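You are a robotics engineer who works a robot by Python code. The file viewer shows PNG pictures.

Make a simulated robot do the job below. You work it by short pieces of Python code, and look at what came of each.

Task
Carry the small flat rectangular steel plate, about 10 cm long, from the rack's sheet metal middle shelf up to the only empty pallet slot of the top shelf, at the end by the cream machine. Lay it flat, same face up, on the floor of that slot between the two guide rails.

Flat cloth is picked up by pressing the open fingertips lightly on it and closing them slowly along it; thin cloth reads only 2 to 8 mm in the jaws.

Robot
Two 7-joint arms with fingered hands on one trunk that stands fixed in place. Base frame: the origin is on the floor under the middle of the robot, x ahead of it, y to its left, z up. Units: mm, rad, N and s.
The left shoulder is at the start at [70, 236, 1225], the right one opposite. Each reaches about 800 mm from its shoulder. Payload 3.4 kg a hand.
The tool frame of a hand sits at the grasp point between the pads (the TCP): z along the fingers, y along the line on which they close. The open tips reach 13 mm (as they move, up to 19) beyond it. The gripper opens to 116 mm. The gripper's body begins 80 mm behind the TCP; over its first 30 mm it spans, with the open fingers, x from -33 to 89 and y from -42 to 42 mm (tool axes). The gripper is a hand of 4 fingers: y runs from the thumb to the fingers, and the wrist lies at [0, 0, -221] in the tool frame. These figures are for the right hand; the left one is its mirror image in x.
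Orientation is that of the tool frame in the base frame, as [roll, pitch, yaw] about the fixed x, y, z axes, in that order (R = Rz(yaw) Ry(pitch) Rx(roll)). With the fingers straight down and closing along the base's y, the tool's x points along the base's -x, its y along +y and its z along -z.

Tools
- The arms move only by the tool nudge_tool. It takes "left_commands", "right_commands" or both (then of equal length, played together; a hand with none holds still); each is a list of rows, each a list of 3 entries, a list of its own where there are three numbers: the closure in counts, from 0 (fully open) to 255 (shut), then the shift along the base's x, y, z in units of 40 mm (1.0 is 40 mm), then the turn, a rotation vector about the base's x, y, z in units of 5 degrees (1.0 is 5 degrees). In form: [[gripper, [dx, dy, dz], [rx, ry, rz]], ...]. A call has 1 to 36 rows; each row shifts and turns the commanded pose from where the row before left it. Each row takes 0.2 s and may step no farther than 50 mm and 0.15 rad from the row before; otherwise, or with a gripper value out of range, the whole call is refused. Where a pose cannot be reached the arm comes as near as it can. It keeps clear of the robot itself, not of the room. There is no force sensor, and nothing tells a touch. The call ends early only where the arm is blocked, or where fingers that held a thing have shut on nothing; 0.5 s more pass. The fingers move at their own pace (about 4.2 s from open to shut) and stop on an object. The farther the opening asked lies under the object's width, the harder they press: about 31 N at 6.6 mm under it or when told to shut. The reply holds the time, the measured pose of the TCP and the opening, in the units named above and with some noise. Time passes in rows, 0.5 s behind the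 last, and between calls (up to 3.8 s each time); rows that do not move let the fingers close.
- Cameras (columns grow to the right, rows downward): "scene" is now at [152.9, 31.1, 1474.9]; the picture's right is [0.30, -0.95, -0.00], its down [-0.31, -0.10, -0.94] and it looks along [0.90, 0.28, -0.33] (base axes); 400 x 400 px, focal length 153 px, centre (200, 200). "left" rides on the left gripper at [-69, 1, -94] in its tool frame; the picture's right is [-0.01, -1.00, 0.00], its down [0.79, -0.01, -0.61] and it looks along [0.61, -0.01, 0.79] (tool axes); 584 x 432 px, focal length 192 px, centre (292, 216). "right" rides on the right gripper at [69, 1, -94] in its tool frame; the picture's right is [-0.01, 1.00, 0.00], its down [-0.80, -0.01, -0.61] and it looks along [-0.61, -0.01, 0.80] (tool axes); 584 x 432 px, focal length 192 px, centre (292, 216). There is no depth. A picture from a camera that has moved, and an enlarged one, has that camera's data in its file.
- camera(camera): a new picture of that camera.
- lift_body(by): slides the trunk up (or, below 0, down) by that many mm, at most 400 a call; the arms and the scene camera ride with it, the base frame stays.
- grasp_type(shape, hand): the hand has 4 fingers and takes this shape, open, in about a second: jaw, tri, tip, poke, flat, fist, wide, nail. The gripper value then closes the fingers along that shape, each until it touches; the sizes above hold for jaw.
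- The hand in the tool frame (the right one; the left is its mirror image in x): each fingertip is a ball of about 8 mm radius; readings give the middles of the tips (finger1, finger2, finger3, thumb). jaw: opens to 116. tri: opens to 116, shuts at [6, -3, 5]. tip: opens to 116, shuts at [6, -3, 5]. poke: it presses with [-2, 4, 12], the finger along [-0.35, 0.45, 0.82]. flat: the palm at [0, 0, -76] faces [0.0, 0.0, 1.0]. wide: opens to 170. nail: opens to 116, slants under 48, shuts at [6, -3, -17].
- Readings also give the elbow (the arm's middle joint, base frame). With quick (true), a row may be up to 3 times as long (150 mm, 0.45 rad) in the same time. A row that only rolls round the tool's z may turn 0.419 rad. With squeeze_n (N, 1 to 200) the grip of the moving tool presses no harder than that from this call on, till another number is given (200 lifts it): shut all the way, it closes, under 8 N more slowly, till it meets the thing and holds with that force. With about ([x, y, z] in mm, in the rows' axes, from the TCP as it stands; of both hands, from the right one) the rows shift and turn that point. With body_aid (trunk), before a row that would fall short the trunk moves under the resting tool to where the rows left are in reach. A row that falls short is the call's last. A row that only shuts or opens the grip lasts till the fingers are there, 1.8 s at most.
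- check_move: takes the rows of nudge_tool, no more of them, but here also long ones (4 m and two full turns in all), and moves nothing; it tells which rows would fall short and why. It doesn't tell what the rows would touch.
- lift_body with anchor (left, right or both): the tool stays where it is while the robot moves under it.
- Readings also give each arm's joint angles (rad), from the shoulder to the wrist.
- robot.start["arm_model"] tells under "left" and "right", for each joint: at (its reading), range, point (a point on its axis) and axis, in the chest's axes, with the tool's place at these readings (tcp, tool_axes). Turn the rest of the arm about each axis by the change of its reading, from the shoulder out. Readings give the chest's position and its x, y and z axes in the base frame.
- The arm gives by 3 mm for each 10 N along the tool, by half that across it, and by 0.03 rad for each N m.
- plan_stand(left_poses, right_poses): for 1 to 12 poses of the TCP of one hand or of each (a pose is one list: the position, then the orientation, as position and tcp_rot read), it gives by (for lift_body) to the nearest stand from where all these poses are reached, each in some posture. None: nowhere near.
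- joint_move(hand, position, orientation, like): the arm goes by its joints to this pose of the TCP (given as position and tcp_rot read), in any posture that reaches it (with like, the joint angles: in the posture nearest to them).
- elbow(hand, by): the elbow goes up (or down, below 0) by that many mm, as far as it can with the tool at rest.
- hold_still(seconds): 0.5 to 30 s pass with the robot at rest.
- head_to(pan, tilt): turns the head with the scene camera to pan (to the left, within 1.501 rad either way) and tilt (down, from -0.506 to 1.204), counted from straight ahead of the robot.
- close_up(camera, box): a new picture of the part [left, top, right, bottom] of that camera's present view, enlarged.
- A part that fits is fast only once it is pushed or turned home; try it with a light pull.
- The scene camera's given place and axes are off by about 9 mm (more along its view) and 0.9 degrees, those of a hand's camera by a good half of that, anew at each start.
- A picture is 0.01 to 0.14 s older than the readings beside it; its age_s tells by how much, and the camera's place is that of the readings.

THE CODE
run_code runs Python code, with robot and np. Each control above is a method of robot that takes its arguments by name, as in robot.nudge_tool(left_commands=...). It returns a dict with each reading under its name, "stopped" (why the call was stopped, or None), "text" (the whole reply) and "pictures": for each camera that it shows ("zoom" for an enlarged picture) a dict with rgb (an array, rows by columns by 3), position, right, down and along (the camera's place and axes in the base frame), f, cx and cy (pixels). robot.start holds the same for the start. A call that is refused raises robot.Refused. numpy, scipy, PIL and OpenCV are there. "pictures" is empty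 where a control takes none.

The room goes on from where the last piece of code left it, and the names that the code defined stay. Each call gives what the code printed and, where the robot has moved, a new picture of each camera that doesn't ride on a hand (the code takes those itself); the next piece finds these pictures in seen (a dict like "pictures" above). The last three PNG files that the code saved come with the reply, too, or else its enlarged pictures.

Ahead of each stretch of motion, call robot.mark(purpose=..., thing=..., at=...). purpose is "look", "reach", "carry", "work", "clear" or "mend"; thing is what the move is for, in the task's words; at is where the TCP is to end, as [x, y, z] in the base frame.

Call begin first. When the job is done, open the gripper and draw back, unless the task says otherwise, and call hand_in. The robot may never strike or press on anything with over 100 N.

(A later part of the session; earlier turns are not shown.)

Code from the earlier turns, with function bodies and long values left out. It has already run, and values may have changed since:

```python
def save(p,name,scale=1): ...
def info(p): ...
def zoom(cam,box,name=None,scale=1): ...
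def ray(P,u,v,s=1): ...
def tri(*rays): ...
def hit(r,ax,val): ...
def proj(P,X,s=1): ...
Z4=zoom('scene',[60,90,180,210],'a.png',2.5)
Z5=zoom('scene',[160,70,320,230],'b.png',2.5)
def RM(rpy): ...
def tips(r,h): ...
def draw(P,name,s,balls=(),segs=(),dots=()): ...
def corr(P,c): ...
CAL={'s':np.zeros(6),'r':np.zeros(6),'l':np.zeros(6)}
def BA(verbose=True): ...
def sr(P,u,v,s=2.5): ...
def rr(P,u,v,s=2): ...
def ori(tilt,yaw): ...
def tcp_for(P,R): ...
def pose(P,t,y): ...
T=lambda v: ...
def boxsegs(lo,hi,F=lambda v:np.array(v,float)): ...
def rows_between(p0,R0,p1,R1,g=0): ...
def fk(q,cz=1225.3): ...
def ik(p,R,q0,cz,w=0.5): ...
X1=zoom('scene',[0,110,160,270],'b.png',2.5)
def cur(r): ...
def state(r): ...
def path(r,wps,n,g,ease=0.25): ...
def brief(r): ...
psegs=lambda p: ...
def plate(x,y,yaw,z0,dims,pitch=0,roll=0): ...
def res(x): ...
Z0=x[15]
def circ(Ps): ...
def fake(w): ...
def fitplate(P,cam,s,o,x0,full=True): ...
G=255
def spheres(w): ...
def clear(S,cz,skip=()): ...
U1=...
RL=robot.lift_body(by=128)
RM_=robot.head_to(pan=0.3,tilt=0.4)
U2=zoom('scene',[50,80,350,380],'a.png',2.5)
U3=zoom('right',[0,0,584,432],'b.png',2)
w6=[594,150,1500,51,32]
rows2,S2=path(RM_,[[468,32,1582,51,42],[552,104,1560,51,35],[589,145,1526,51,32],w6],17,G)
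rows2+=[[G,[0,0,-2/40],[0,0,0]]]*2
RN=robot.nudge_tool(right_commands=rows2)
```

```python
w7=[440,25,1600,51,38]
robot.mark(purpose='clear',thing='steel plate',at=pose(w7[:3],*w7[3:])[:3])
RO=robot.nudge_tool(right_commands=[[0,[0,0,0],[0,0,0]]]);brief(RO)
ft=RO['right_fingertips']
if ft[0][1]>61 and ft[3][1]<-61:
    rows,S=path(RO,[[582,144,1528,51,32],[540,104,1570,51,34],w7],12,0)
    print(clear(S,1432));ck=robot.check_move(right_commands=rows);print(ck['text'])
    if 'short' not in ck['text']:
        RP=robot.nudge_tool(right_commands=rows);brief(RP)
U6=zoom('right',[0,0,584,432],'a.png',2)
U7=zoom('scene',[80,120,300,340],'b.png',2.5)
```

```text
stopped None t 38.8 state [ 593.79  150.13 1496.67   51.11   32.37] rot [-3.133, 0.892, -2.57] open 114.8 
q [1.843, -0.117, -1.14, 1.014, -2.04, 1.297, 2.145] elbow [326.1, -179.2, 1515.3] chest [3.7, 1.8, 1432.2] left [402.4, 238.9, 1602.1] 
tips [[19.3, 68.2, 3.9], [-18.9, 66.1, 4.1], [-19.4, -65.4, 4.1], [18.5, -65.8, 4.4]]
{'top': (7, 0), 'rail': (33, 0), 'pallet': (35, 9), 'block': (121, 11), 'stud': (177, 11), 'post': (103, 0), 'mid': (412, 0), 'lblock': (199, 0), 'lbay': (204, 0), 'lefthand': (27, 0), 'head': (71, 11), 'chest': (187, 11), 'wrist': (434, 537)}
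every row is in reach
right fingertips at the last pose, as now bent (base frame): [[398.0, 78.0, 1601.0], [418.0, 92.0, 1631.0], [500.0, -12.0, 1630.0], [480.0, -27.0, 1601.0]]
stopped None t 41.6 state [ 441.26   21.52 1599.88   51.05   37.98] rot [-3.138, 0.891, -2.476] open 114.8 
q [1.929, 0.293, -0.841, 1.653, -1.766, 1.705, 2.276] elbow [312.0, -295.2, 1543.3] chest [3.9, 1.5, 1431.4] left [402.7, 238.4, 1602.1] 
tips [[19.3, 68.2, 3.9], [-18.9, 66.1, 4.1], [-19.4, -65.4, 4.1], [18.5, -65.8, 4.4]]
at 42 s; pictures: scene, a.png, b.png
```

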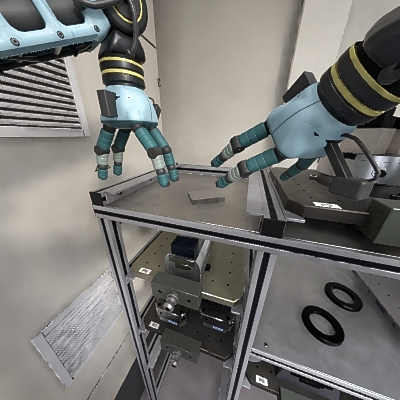

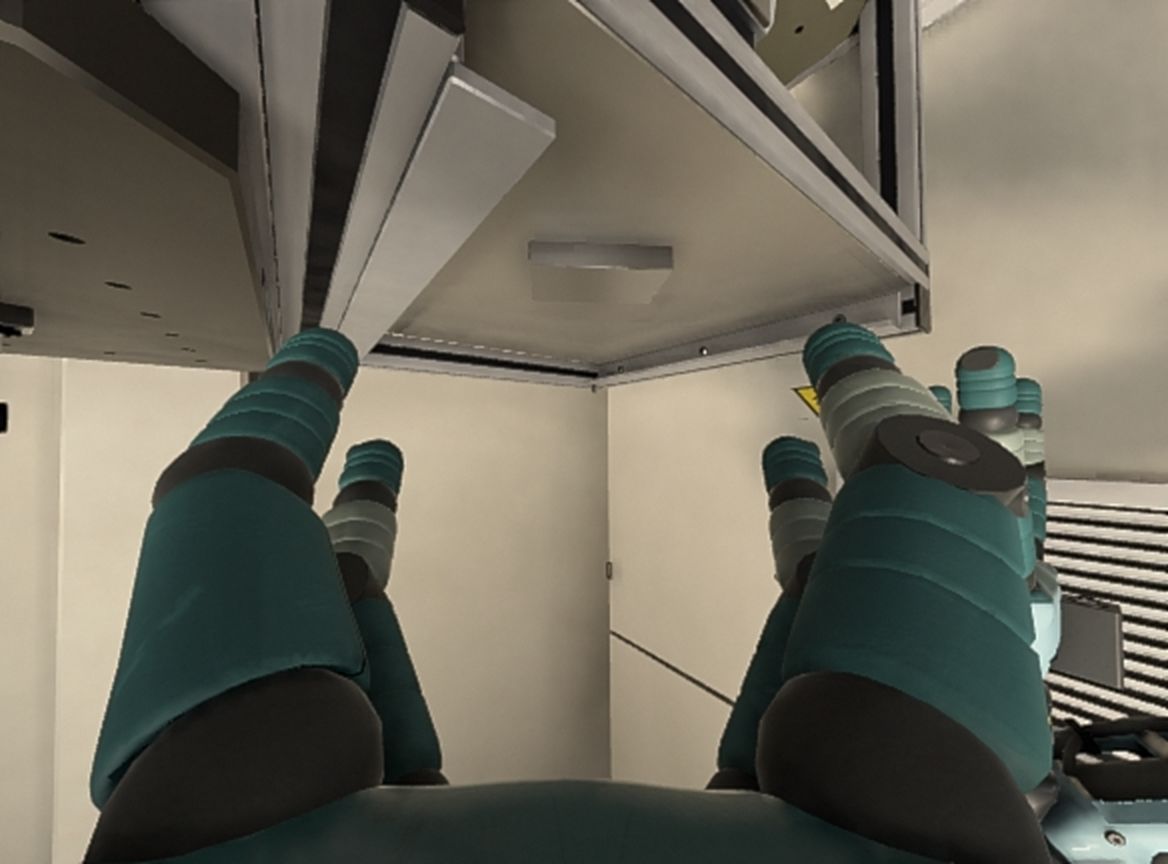

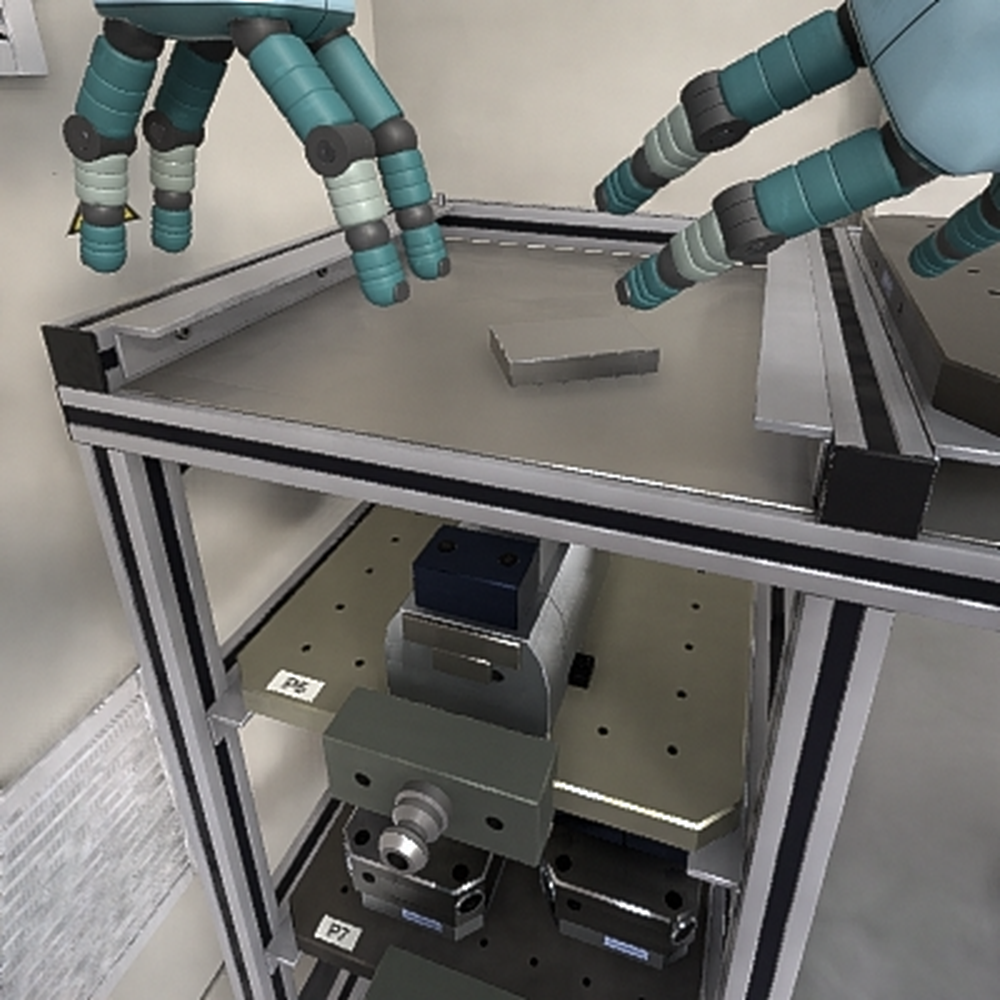

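```python
print(fitplate(U6,'r',2,{'c':(529,240),'C':(528,264),'d':(672,246),'D':(673,269),'B':(532,301),'A':(651,303)},[590,150,32,1487,0,0]))
print(hit(sr(U7,511,386),2,1487),hit(sr(U7,657,372),2,1487))
U8=zoom('scene',[150,150,390,390]);ring=lambda cx,cy:[[cx+57*np.cos(t),cy+57*np.sin(t),Z0+15] for t in np.linspace(0,6.28,16)]
draw(corr(U8,CAL['s']),'a.png',2.5,dots=ring(724.6,-382.2)+ring(584,-265.2))
```

```text
(array([ 589.45,  148.93,   32.87, 1487.74,   -0.41,    0.23]), np.float64(0.7026579473161393))
[ 535.41  175.65 1487.  ] [ 588.37   92.45 1487.  ]
at 42 s; pictures: a.png
```

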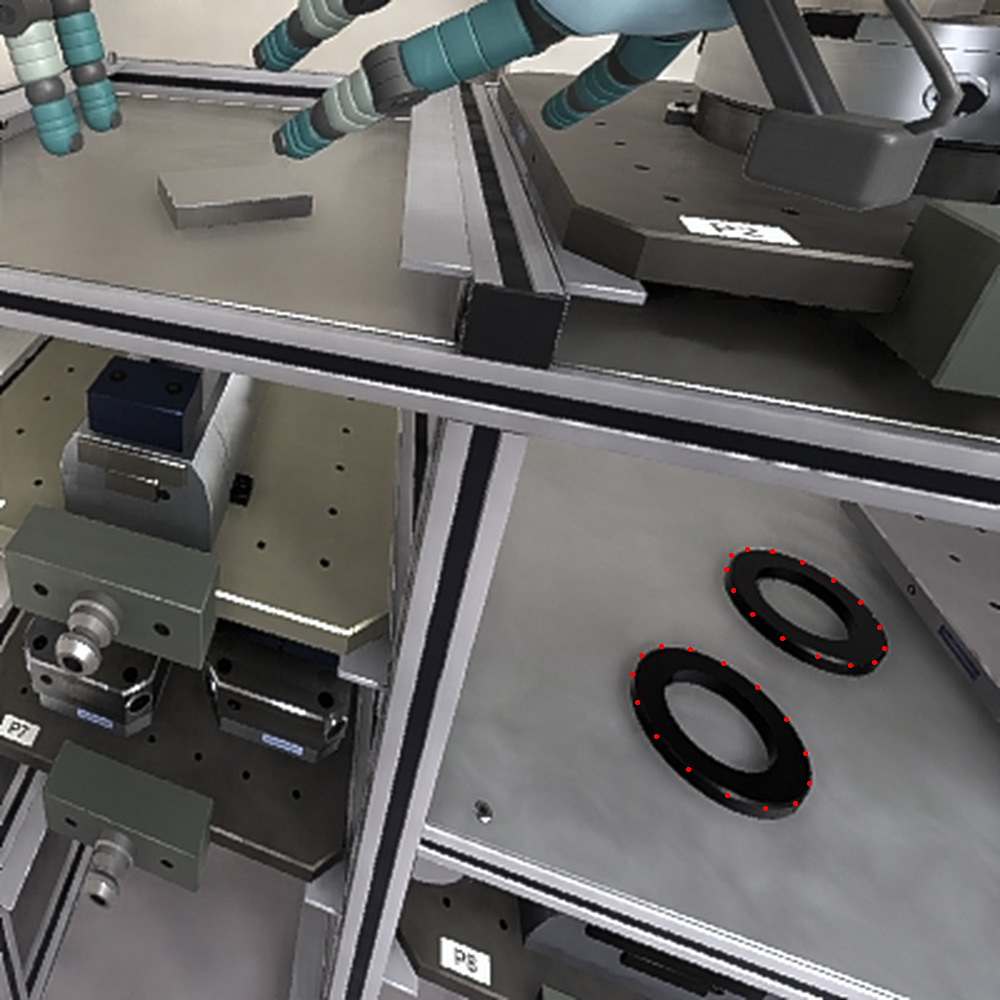

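Request:
hand_in()

```text
Handed in.
```

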